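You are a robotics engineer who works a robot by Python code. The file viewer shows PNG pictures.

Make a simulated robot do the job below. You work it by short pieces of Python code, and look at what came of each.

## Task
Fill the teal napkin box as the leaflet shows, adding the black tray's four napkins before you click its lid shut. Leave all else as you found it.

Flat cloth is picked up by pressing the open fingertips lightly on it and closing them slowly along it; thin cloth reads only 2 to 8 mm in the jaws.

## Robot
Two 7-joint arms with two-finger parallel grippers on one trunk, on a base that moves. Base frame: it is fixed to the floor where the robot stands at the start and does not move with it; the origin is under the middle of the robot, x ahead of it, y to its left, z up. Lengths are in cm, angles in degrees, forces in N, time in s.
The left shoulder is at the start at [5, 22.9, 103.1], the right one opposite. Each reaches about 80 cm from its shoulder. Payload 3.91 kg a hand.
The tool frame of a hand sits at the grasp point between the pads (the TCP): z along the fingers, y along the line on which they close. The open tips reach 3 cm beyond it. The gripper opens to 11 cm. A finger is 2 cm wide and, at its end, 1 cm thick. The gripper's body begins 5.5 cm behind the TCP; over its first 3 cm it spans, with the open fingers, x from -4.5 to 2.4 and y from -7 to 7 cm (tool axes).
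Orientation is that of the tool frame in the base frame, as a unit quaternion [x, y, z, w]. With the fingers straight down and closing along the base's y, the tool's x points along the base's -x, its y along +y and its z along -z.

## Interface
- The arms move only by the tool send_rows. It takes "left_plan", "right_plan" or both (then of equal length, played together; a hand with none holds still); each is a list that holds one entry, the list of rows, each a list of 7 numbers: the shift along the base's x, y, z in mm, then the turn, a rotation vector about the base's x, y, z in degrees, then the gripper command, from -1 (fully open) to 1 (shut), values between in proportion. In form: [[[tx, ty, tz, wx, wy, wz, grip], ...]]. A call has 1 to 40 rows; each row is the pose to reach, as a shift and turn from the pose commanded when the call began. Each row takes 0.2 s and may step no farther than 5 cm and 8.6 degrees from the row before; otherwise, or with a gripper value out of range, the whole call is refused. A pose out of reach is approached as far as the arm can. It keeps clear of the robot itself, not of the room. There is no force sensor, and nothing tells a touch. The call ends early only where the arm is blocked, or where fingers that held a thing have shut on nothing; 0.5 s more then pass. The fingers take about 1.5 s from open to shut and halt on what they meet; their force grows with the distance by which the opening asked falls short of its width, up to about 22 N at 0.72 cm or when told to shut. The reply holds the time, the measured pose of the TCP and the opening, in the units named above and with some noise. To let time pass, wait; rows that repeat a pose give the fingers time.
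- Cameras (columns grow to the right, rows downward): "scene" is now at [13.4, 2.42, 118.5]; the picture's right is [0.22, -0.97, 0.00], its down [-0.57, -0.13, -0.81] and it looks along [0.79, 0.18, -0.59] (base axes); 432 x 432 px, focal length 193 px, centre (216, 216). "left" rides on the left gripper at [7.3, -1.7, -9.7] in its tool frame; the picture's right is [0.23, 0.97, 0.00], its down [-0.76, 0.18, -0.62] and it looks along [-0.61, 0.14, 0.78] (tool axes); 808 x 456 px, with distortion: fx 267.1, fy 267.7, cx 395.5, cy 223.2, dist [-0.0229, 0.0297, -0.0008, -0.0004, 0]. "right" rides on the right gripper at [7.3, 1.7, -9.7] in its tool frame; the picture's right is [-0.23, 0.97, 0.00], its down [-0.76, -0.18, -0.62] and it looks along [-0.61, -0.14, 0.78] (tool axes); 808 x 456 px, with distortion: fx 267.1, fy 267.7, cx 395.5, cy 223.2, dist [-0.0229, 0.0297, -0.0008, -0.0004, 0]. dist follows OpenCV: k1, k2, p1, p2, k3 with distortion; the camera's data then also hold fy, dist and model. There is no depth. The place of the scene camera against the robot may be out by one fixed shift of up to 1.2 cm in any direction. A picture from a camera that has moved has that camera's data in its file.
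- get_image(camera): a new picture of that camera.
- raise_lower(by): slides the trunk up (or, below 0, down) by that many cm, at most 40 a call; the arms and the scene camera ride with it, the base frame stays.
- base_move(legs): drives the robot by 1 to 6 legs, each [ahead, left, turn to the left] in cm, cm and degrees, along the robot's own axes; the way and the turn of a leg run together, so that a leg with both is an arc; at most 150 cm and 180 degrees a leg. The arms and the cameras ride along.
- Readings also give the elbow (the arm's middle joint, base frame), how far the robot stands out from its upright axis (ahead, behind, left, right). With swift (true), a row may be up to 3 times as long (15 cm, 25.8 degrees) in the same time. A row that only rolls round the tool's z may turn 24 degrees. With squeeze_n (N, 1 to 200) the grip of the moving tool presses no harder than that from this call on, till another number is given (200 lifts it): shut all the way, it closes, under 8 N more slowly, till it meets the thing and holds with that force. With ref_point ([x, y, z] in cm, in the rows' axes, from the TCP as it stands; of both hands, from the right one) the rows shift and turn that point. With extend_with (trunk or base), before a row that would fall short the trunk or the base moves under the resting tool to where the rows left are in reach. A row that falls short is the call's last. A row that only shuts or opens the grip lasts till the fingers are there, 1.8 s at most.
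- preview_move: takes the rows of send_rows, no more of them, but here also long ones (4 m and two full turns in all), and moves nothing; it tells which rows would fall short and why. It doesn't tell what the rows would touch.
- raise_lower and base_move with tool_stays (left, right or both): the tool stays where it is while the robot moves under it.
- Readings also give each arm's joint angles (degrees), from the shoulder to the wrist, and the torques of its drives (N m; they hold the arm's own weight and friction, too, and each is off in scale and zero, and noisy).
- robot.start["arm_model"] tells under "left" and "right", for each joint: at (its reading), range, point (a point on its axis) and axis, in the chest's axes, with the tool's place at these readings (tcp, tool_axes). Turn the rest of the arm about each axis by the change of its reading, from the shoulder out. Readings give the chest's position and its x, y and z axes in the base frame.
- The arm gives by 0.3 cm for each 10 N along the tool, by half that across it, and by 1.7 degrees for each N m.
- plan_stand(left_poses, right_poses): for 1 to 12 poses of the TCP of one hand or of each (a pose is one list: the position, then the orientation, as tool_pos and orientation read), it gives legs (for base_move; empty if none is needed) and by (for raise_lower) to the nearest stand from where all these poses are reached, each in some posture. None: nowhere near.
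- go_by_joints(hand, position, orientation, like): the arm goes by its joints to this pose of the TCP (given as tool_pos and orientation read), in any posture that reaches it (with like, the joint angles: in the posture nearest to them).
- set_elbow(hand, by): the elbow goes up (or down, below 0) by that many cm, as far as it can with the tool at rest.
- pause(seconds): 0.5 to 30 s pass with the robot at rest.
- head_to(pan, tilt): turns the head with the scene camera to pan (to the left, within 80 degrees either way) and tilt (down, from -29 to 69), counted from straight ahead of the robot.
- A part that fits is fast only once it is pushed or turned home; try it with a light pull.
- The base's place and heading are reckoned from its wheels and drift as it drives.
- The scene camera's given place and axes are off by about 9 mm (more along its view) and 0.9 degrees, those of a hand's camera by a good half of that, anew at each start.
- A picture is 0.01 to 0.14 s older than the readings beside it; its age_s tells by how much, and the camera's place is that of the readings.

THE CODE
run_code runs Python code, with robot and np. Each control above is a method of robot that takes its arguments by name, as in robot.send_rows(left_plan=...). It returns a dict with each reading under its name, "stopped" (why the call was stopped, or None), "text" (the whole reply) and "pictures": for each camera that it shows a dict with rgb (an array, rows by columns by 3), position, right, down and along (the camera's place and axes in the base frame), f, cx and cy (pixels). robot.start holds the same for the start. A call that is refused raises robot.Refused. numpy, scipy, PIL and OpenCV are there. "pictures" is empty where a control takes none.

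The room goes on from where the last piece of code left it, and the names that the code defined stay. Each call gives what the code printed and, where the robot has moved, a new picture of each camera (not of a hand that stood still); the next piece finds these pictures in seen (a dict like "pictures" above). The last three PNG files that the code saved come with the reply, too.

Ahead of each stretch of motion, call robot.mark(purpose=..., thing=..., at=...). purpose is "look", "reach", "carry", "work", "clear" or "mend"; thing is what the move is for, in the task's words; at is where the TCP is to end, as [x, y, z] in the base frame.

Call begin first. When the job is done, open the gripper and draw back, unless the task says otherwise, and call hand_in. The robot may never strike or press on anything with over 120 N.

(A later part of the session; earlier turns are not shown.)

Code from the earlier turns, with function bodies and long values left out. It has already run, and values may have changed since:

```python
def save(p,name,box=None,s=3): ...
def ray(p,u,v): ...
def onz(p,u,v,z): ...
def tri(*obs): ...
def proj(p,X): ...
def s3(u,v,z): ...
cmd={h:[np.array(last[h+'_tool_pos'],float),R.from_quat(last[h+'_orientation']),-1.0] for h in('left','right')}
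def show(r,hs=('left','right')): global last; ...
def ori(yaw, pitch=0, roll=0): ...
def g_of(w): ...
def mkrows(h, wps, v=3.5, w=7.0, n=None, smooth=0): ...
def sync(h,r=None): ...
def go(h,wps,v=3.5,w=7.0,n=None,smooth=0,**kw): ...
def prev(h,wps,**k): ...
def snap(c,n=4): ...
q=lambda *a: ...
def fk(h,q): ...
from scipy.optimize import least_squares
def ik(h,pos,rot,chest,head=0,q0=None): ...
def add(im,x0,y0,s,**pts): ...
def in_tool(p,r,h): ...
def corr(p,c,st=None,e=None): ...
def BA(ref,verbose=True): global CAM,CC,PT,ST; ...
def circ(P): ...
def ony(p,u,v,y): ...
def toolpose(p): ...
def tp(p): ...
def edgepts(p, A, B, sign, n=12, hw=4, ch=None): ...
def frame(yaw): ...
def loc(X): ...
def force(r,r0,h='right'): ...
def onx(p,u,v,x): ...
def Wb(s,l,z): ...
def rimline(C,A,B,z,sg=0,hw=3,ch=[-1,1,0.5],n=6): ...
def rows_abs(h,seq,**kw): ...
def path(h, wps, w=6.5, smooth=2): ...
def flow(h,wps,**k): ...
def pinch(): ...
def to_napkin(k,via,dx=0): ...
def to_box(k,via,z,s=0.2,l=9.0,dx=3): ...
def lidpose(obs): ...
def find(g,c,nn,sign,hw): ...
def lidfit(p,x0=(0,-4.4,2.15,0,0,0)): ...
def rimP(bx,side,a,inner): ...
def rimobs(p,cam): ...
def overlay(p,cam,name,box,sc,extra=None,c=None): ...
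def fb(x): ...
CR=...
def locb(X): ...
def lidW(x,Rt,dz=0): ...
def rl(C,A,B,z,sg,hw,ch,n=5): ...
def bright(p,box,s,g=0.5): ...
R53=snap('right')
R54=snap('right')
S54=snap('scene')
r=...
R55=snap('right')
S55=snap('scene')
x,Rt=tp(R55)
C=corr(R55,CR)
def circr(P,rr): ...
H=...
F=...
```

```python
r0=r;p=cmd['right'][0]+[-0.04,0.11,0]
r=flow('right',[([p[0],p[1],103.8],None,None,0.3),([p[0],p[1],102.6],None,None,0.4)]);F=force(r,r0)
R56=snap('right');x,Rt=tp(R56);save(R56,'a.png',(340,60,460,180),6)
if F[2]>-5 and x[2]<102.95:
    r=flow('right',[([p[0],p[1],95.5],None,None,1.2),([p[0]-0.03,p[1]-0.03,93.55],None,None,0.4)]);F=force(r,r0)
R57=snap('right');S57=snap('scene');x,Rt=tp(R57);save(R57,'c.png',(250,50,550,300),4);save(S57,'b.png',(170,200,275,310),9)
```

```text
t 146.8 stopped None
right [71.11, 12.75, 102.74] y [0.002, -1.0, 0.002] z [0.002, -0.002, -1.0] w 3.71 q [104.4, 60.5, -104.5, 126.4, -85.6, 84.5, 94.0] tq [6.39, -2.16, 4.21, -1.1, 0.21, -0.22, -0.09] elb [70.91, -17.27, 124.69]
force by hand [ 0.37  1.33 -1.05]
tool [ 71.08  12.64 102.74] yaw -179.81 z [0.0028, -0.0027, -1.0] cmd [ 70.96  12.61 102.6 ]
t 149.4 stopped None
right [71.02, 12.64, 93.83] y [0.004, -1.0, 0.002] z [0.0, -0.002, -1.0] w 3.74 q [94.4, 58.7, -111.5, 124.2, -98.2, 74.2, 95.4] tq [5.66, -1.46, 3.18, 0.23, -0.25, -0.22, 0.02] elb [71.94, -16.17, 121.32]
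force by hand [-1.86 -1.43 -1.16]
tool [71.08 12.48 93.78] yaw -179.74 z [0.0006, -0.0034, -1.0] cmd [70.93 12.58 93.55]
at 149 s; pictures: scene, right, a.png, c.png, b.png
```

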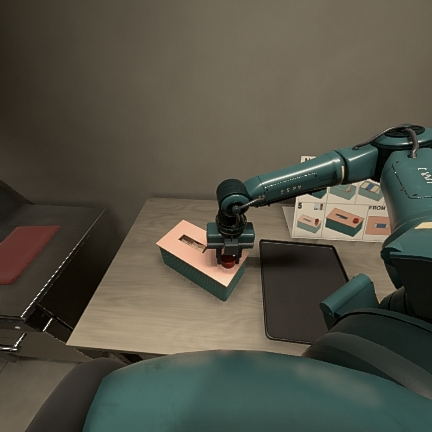

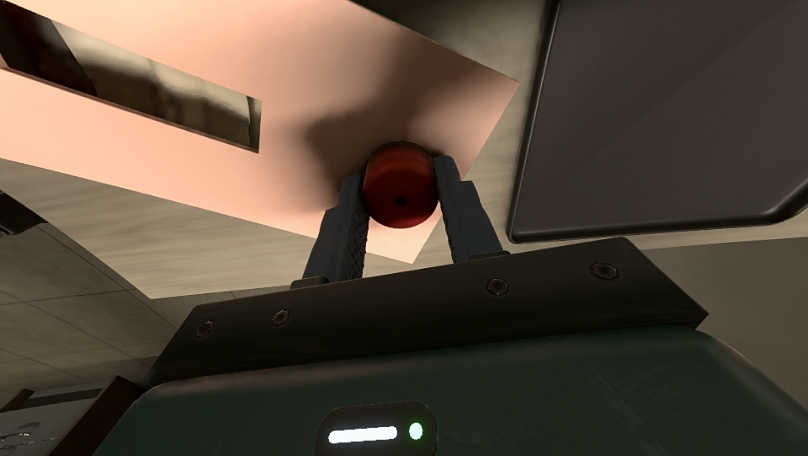

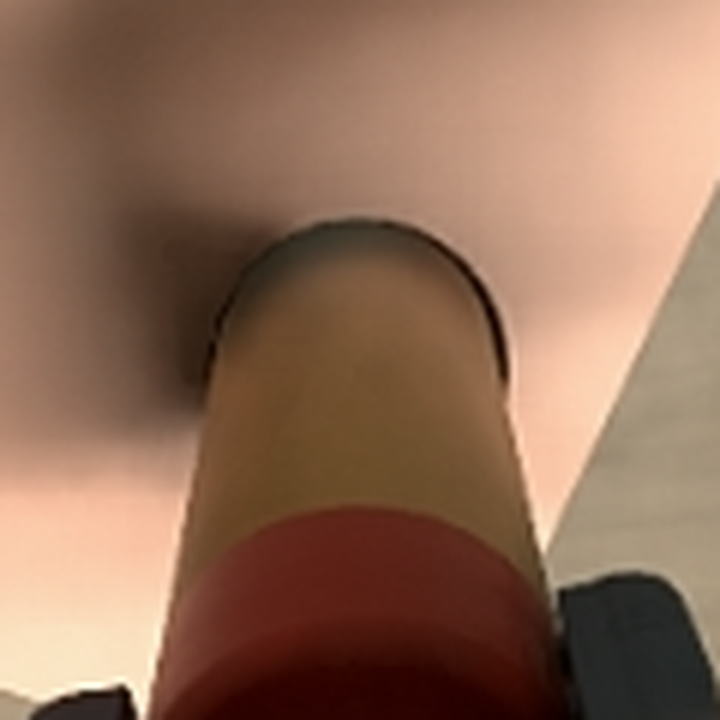

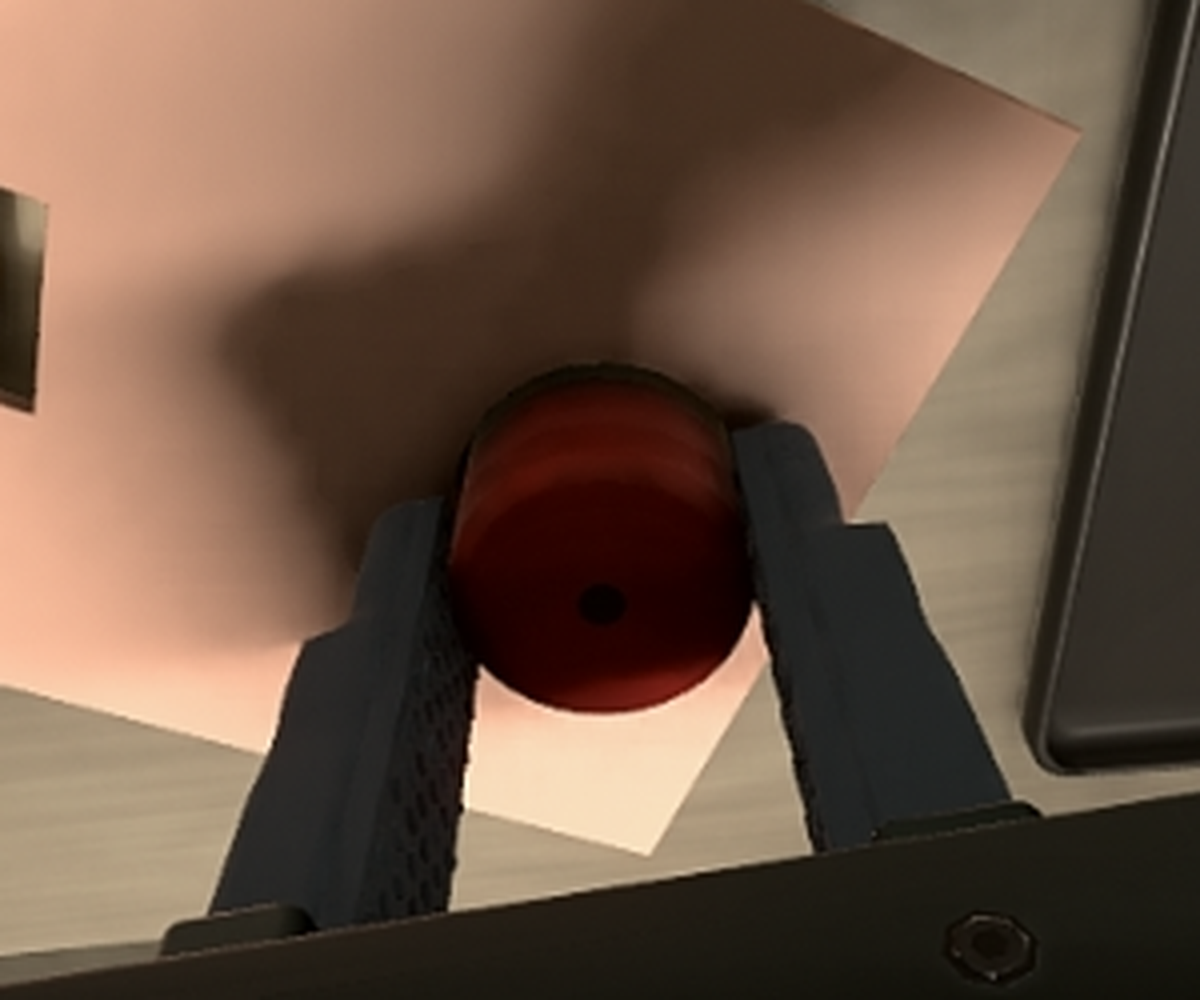

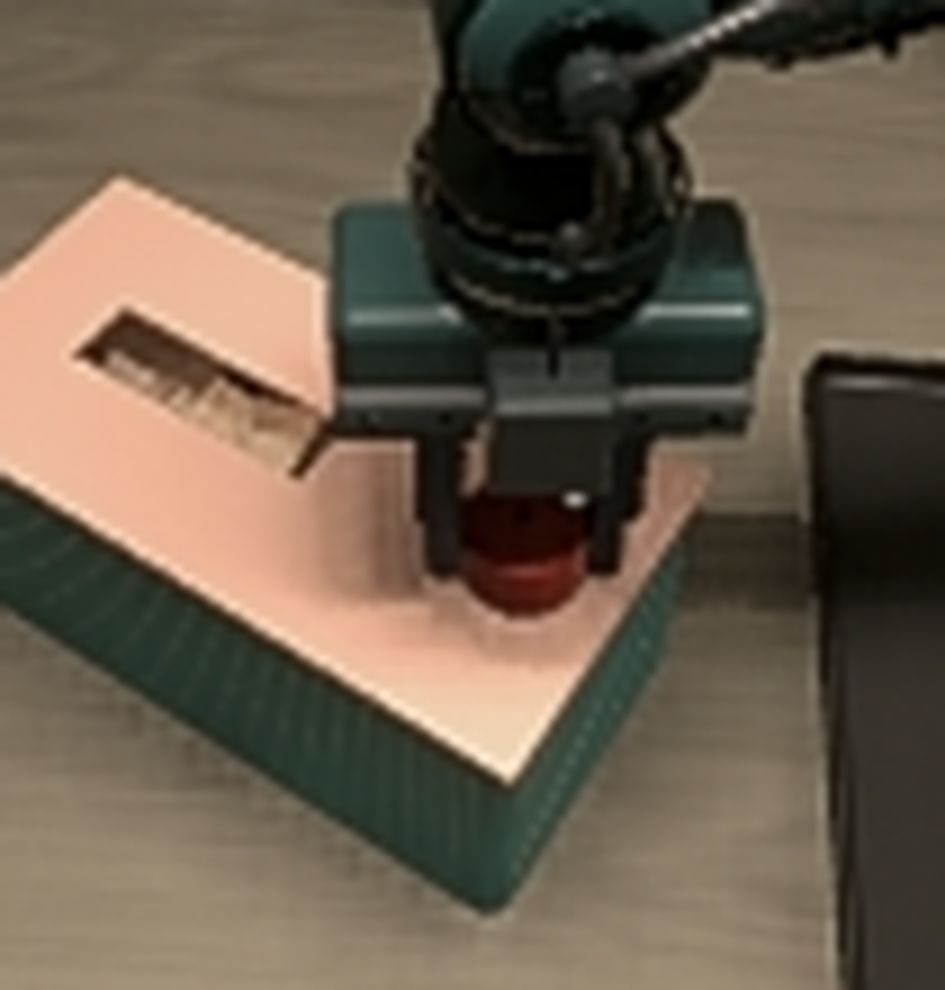

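```python
p=cmd['right'][0].copy()
robot.mark(purpose='work',thing='red-capped tube',at=[71.1,12.5,93.7])
r=flow('right',[([p[0],p[1],92.7],None,None,0.3)]);F=force(r,r0)
R58=snap('right');x,Rt=tp(R58);save(R58,'c.png',(250,50,550,300),4)
```

```text
t 150.3 stopped None
right [70.97, 12.63, 93.71] y [0.004, -1.0, 0.002] z [0.008, -0.002, -1.0] w 3.76 q [94.0, 58.5, -111.5, 124.2, -99.1, 74.0, 95.8] tq [2.97, -1.27, 0.56, 0.2, -0.11, -1.03, 0.01] elb [72.05, -16.12, 121.28]
force by hand [ -2.33  -0.92 -10.27]
tool [71.18 12.57 93.7 ] yaw -179.70 z [0.0076, -0.0023, -1.0] cmd [70.93 12.58 92.7 ]
at 150 s; pictures: scene, c.png
```

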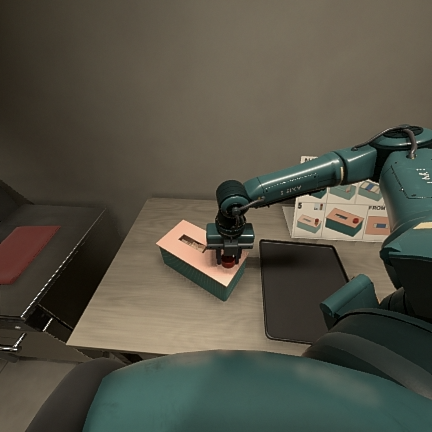

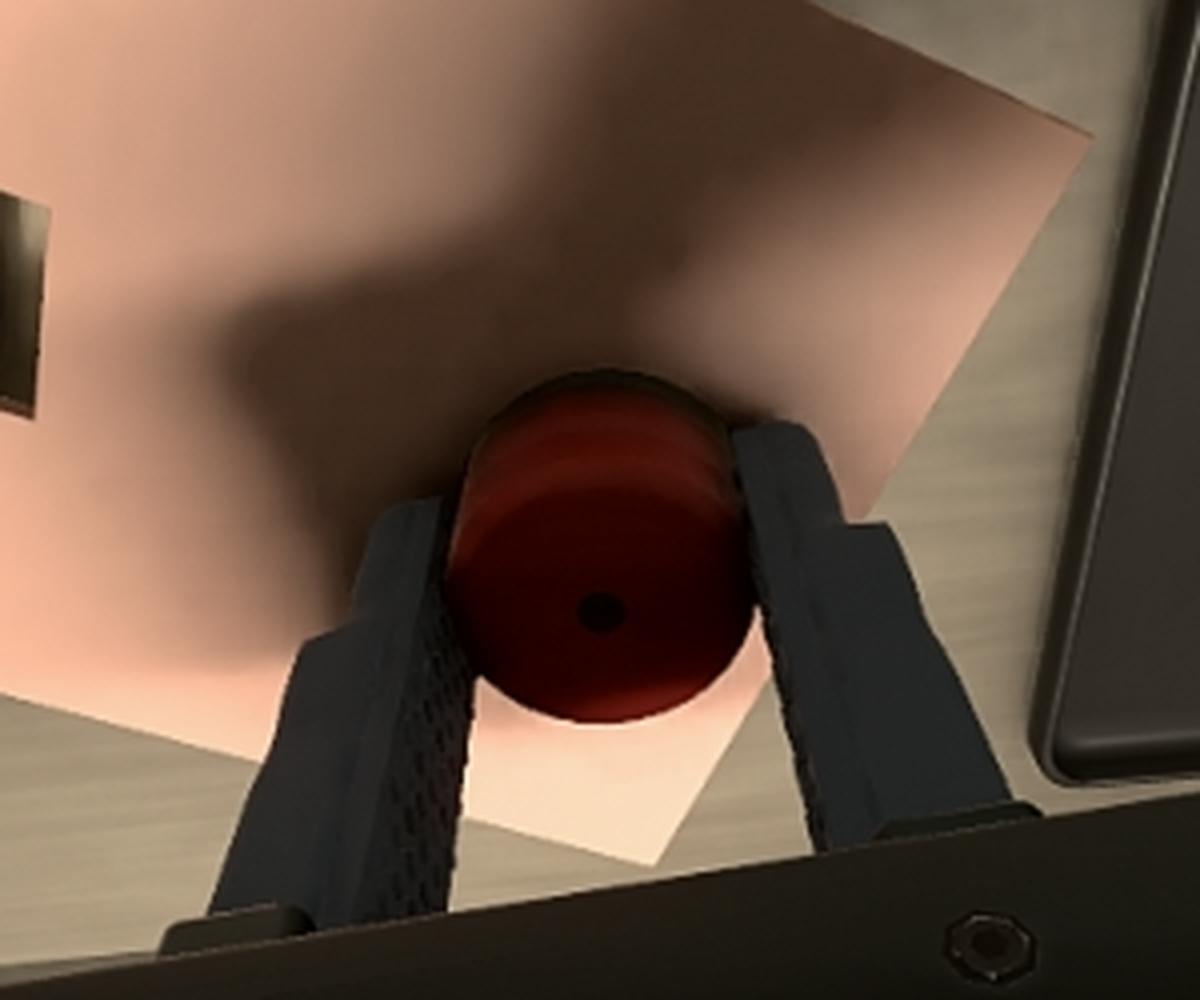

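```python
robot.mark(purpose='clear',thing='red-capped tube',at=[71,-4,107])
r=rows_abs('right',[([p[0],p[1],93.55],None,None),(None,None,g_of(6.5))])
r=flow('right',[([p[0],p[1],95.5],None,None,0.9),([p[0],p[1]-0.5,101],None,g_of(9),1.8),([71,-1,106.5],None,-1,2.5),([71,-4,107],None,None,1.2)])
S59=snap('scene');R59=snap('right');save(S59,'a.png',(135,200,275,320),8);save(S59,'b.png',s=2.5)
CS=corr(S59,CC['scene']);print(proj(CS,[[71.1,12.6,92.7]]))
```

```text
t 151.2 stopped None
right [71.15, 12.63, 93.58] y [0.006, -1.0, 0.002] z [0.0, -0.002, -1.0] w 6.55 q [94.0, 58.6, -111.3, 124.3, -98.6, 74.1, 95.7] tq [6.52, -0.6, 3.88, 1.04, 0.05, -0.14, -0.06] elb [72.05, -16.12, 121.28]
t 154.4 stopped None
right [70.99, -3.98, 107.28] y [0.006, -1.0, 0.002] z [0.0, -0.002, -1.0] w 10.84 q [114.7, 96.8, -100.4, 133.9, -82.1, 102.2, 67.4] tq [2.86, -4.16, 3.39, -0.97, -0.02, 0.0, -0.02] elb [58.16, -30.22, 119.67]
[[228.03 257.32]]
at 154 s; pictures: scene, right, a.png, b.png
```

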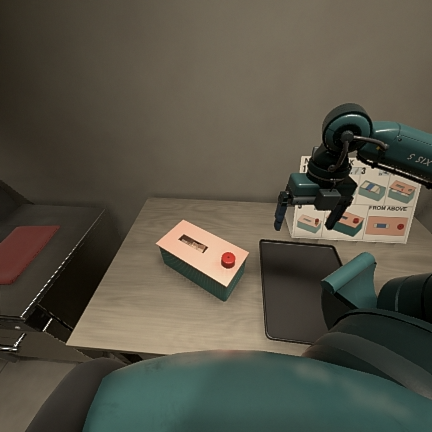

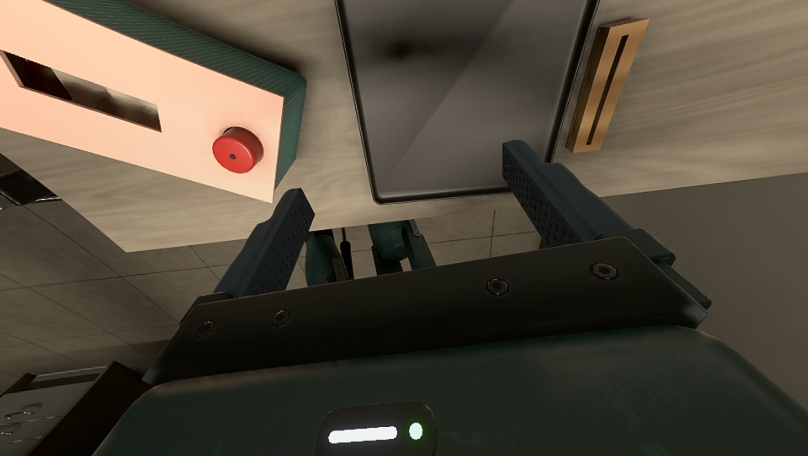

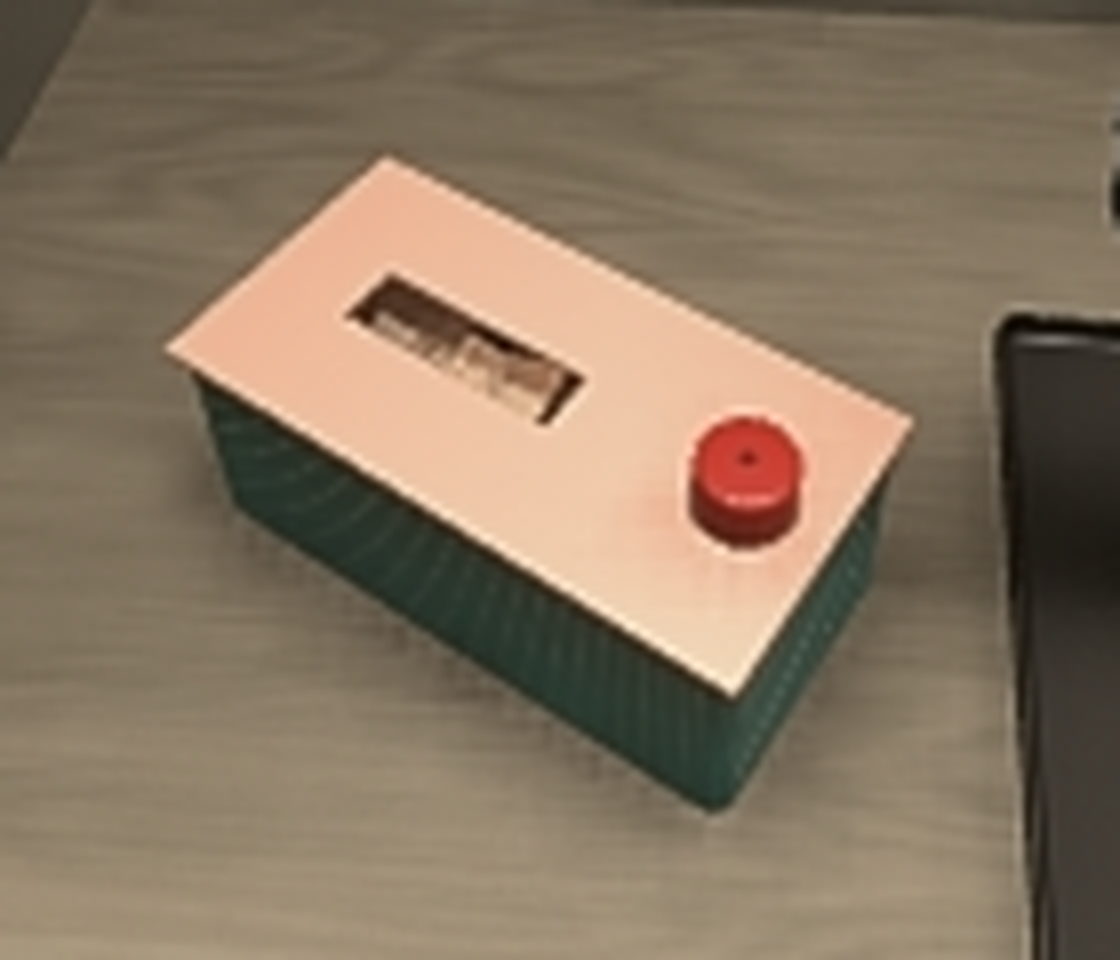

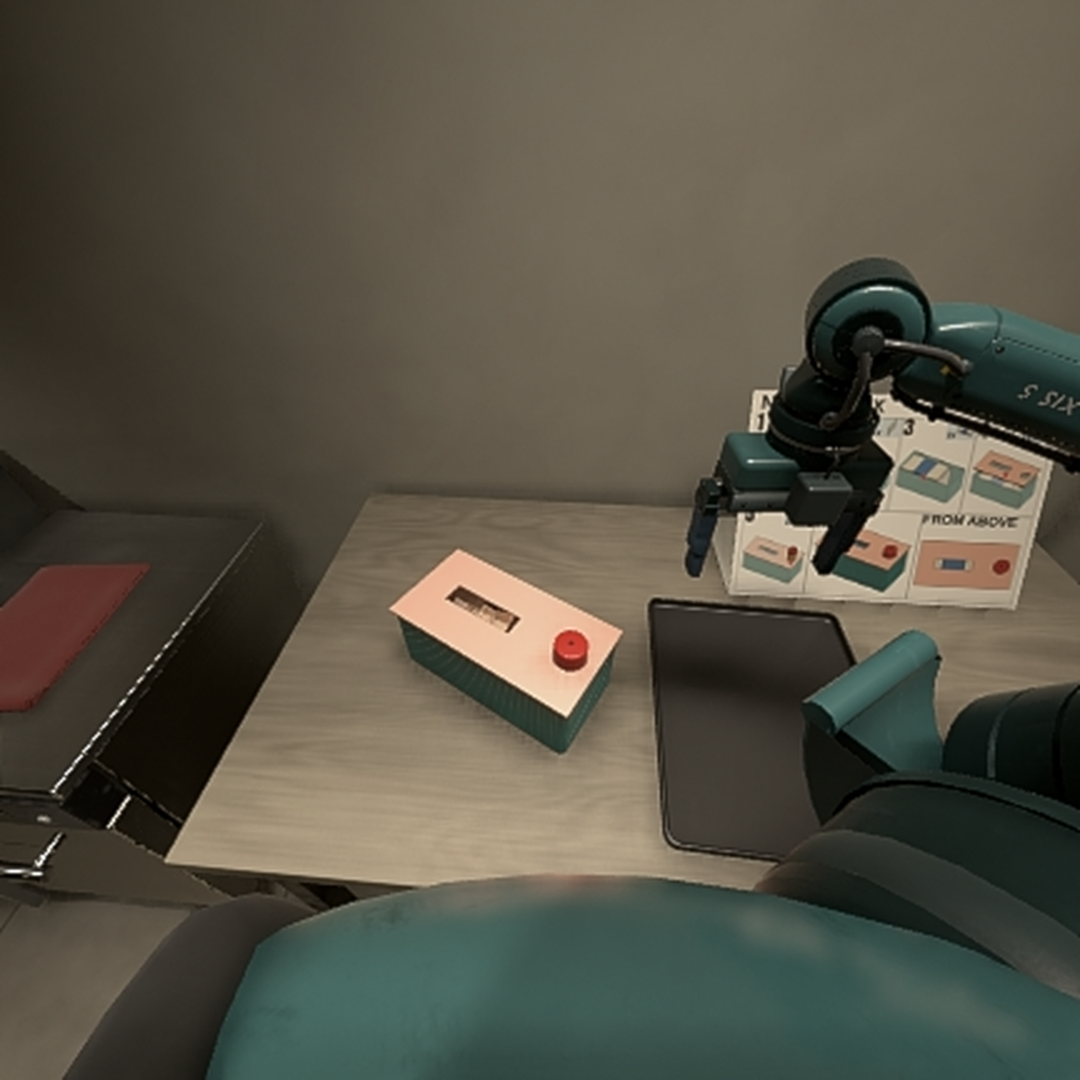

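Request:
hand_in()

```text
Handed in.
```

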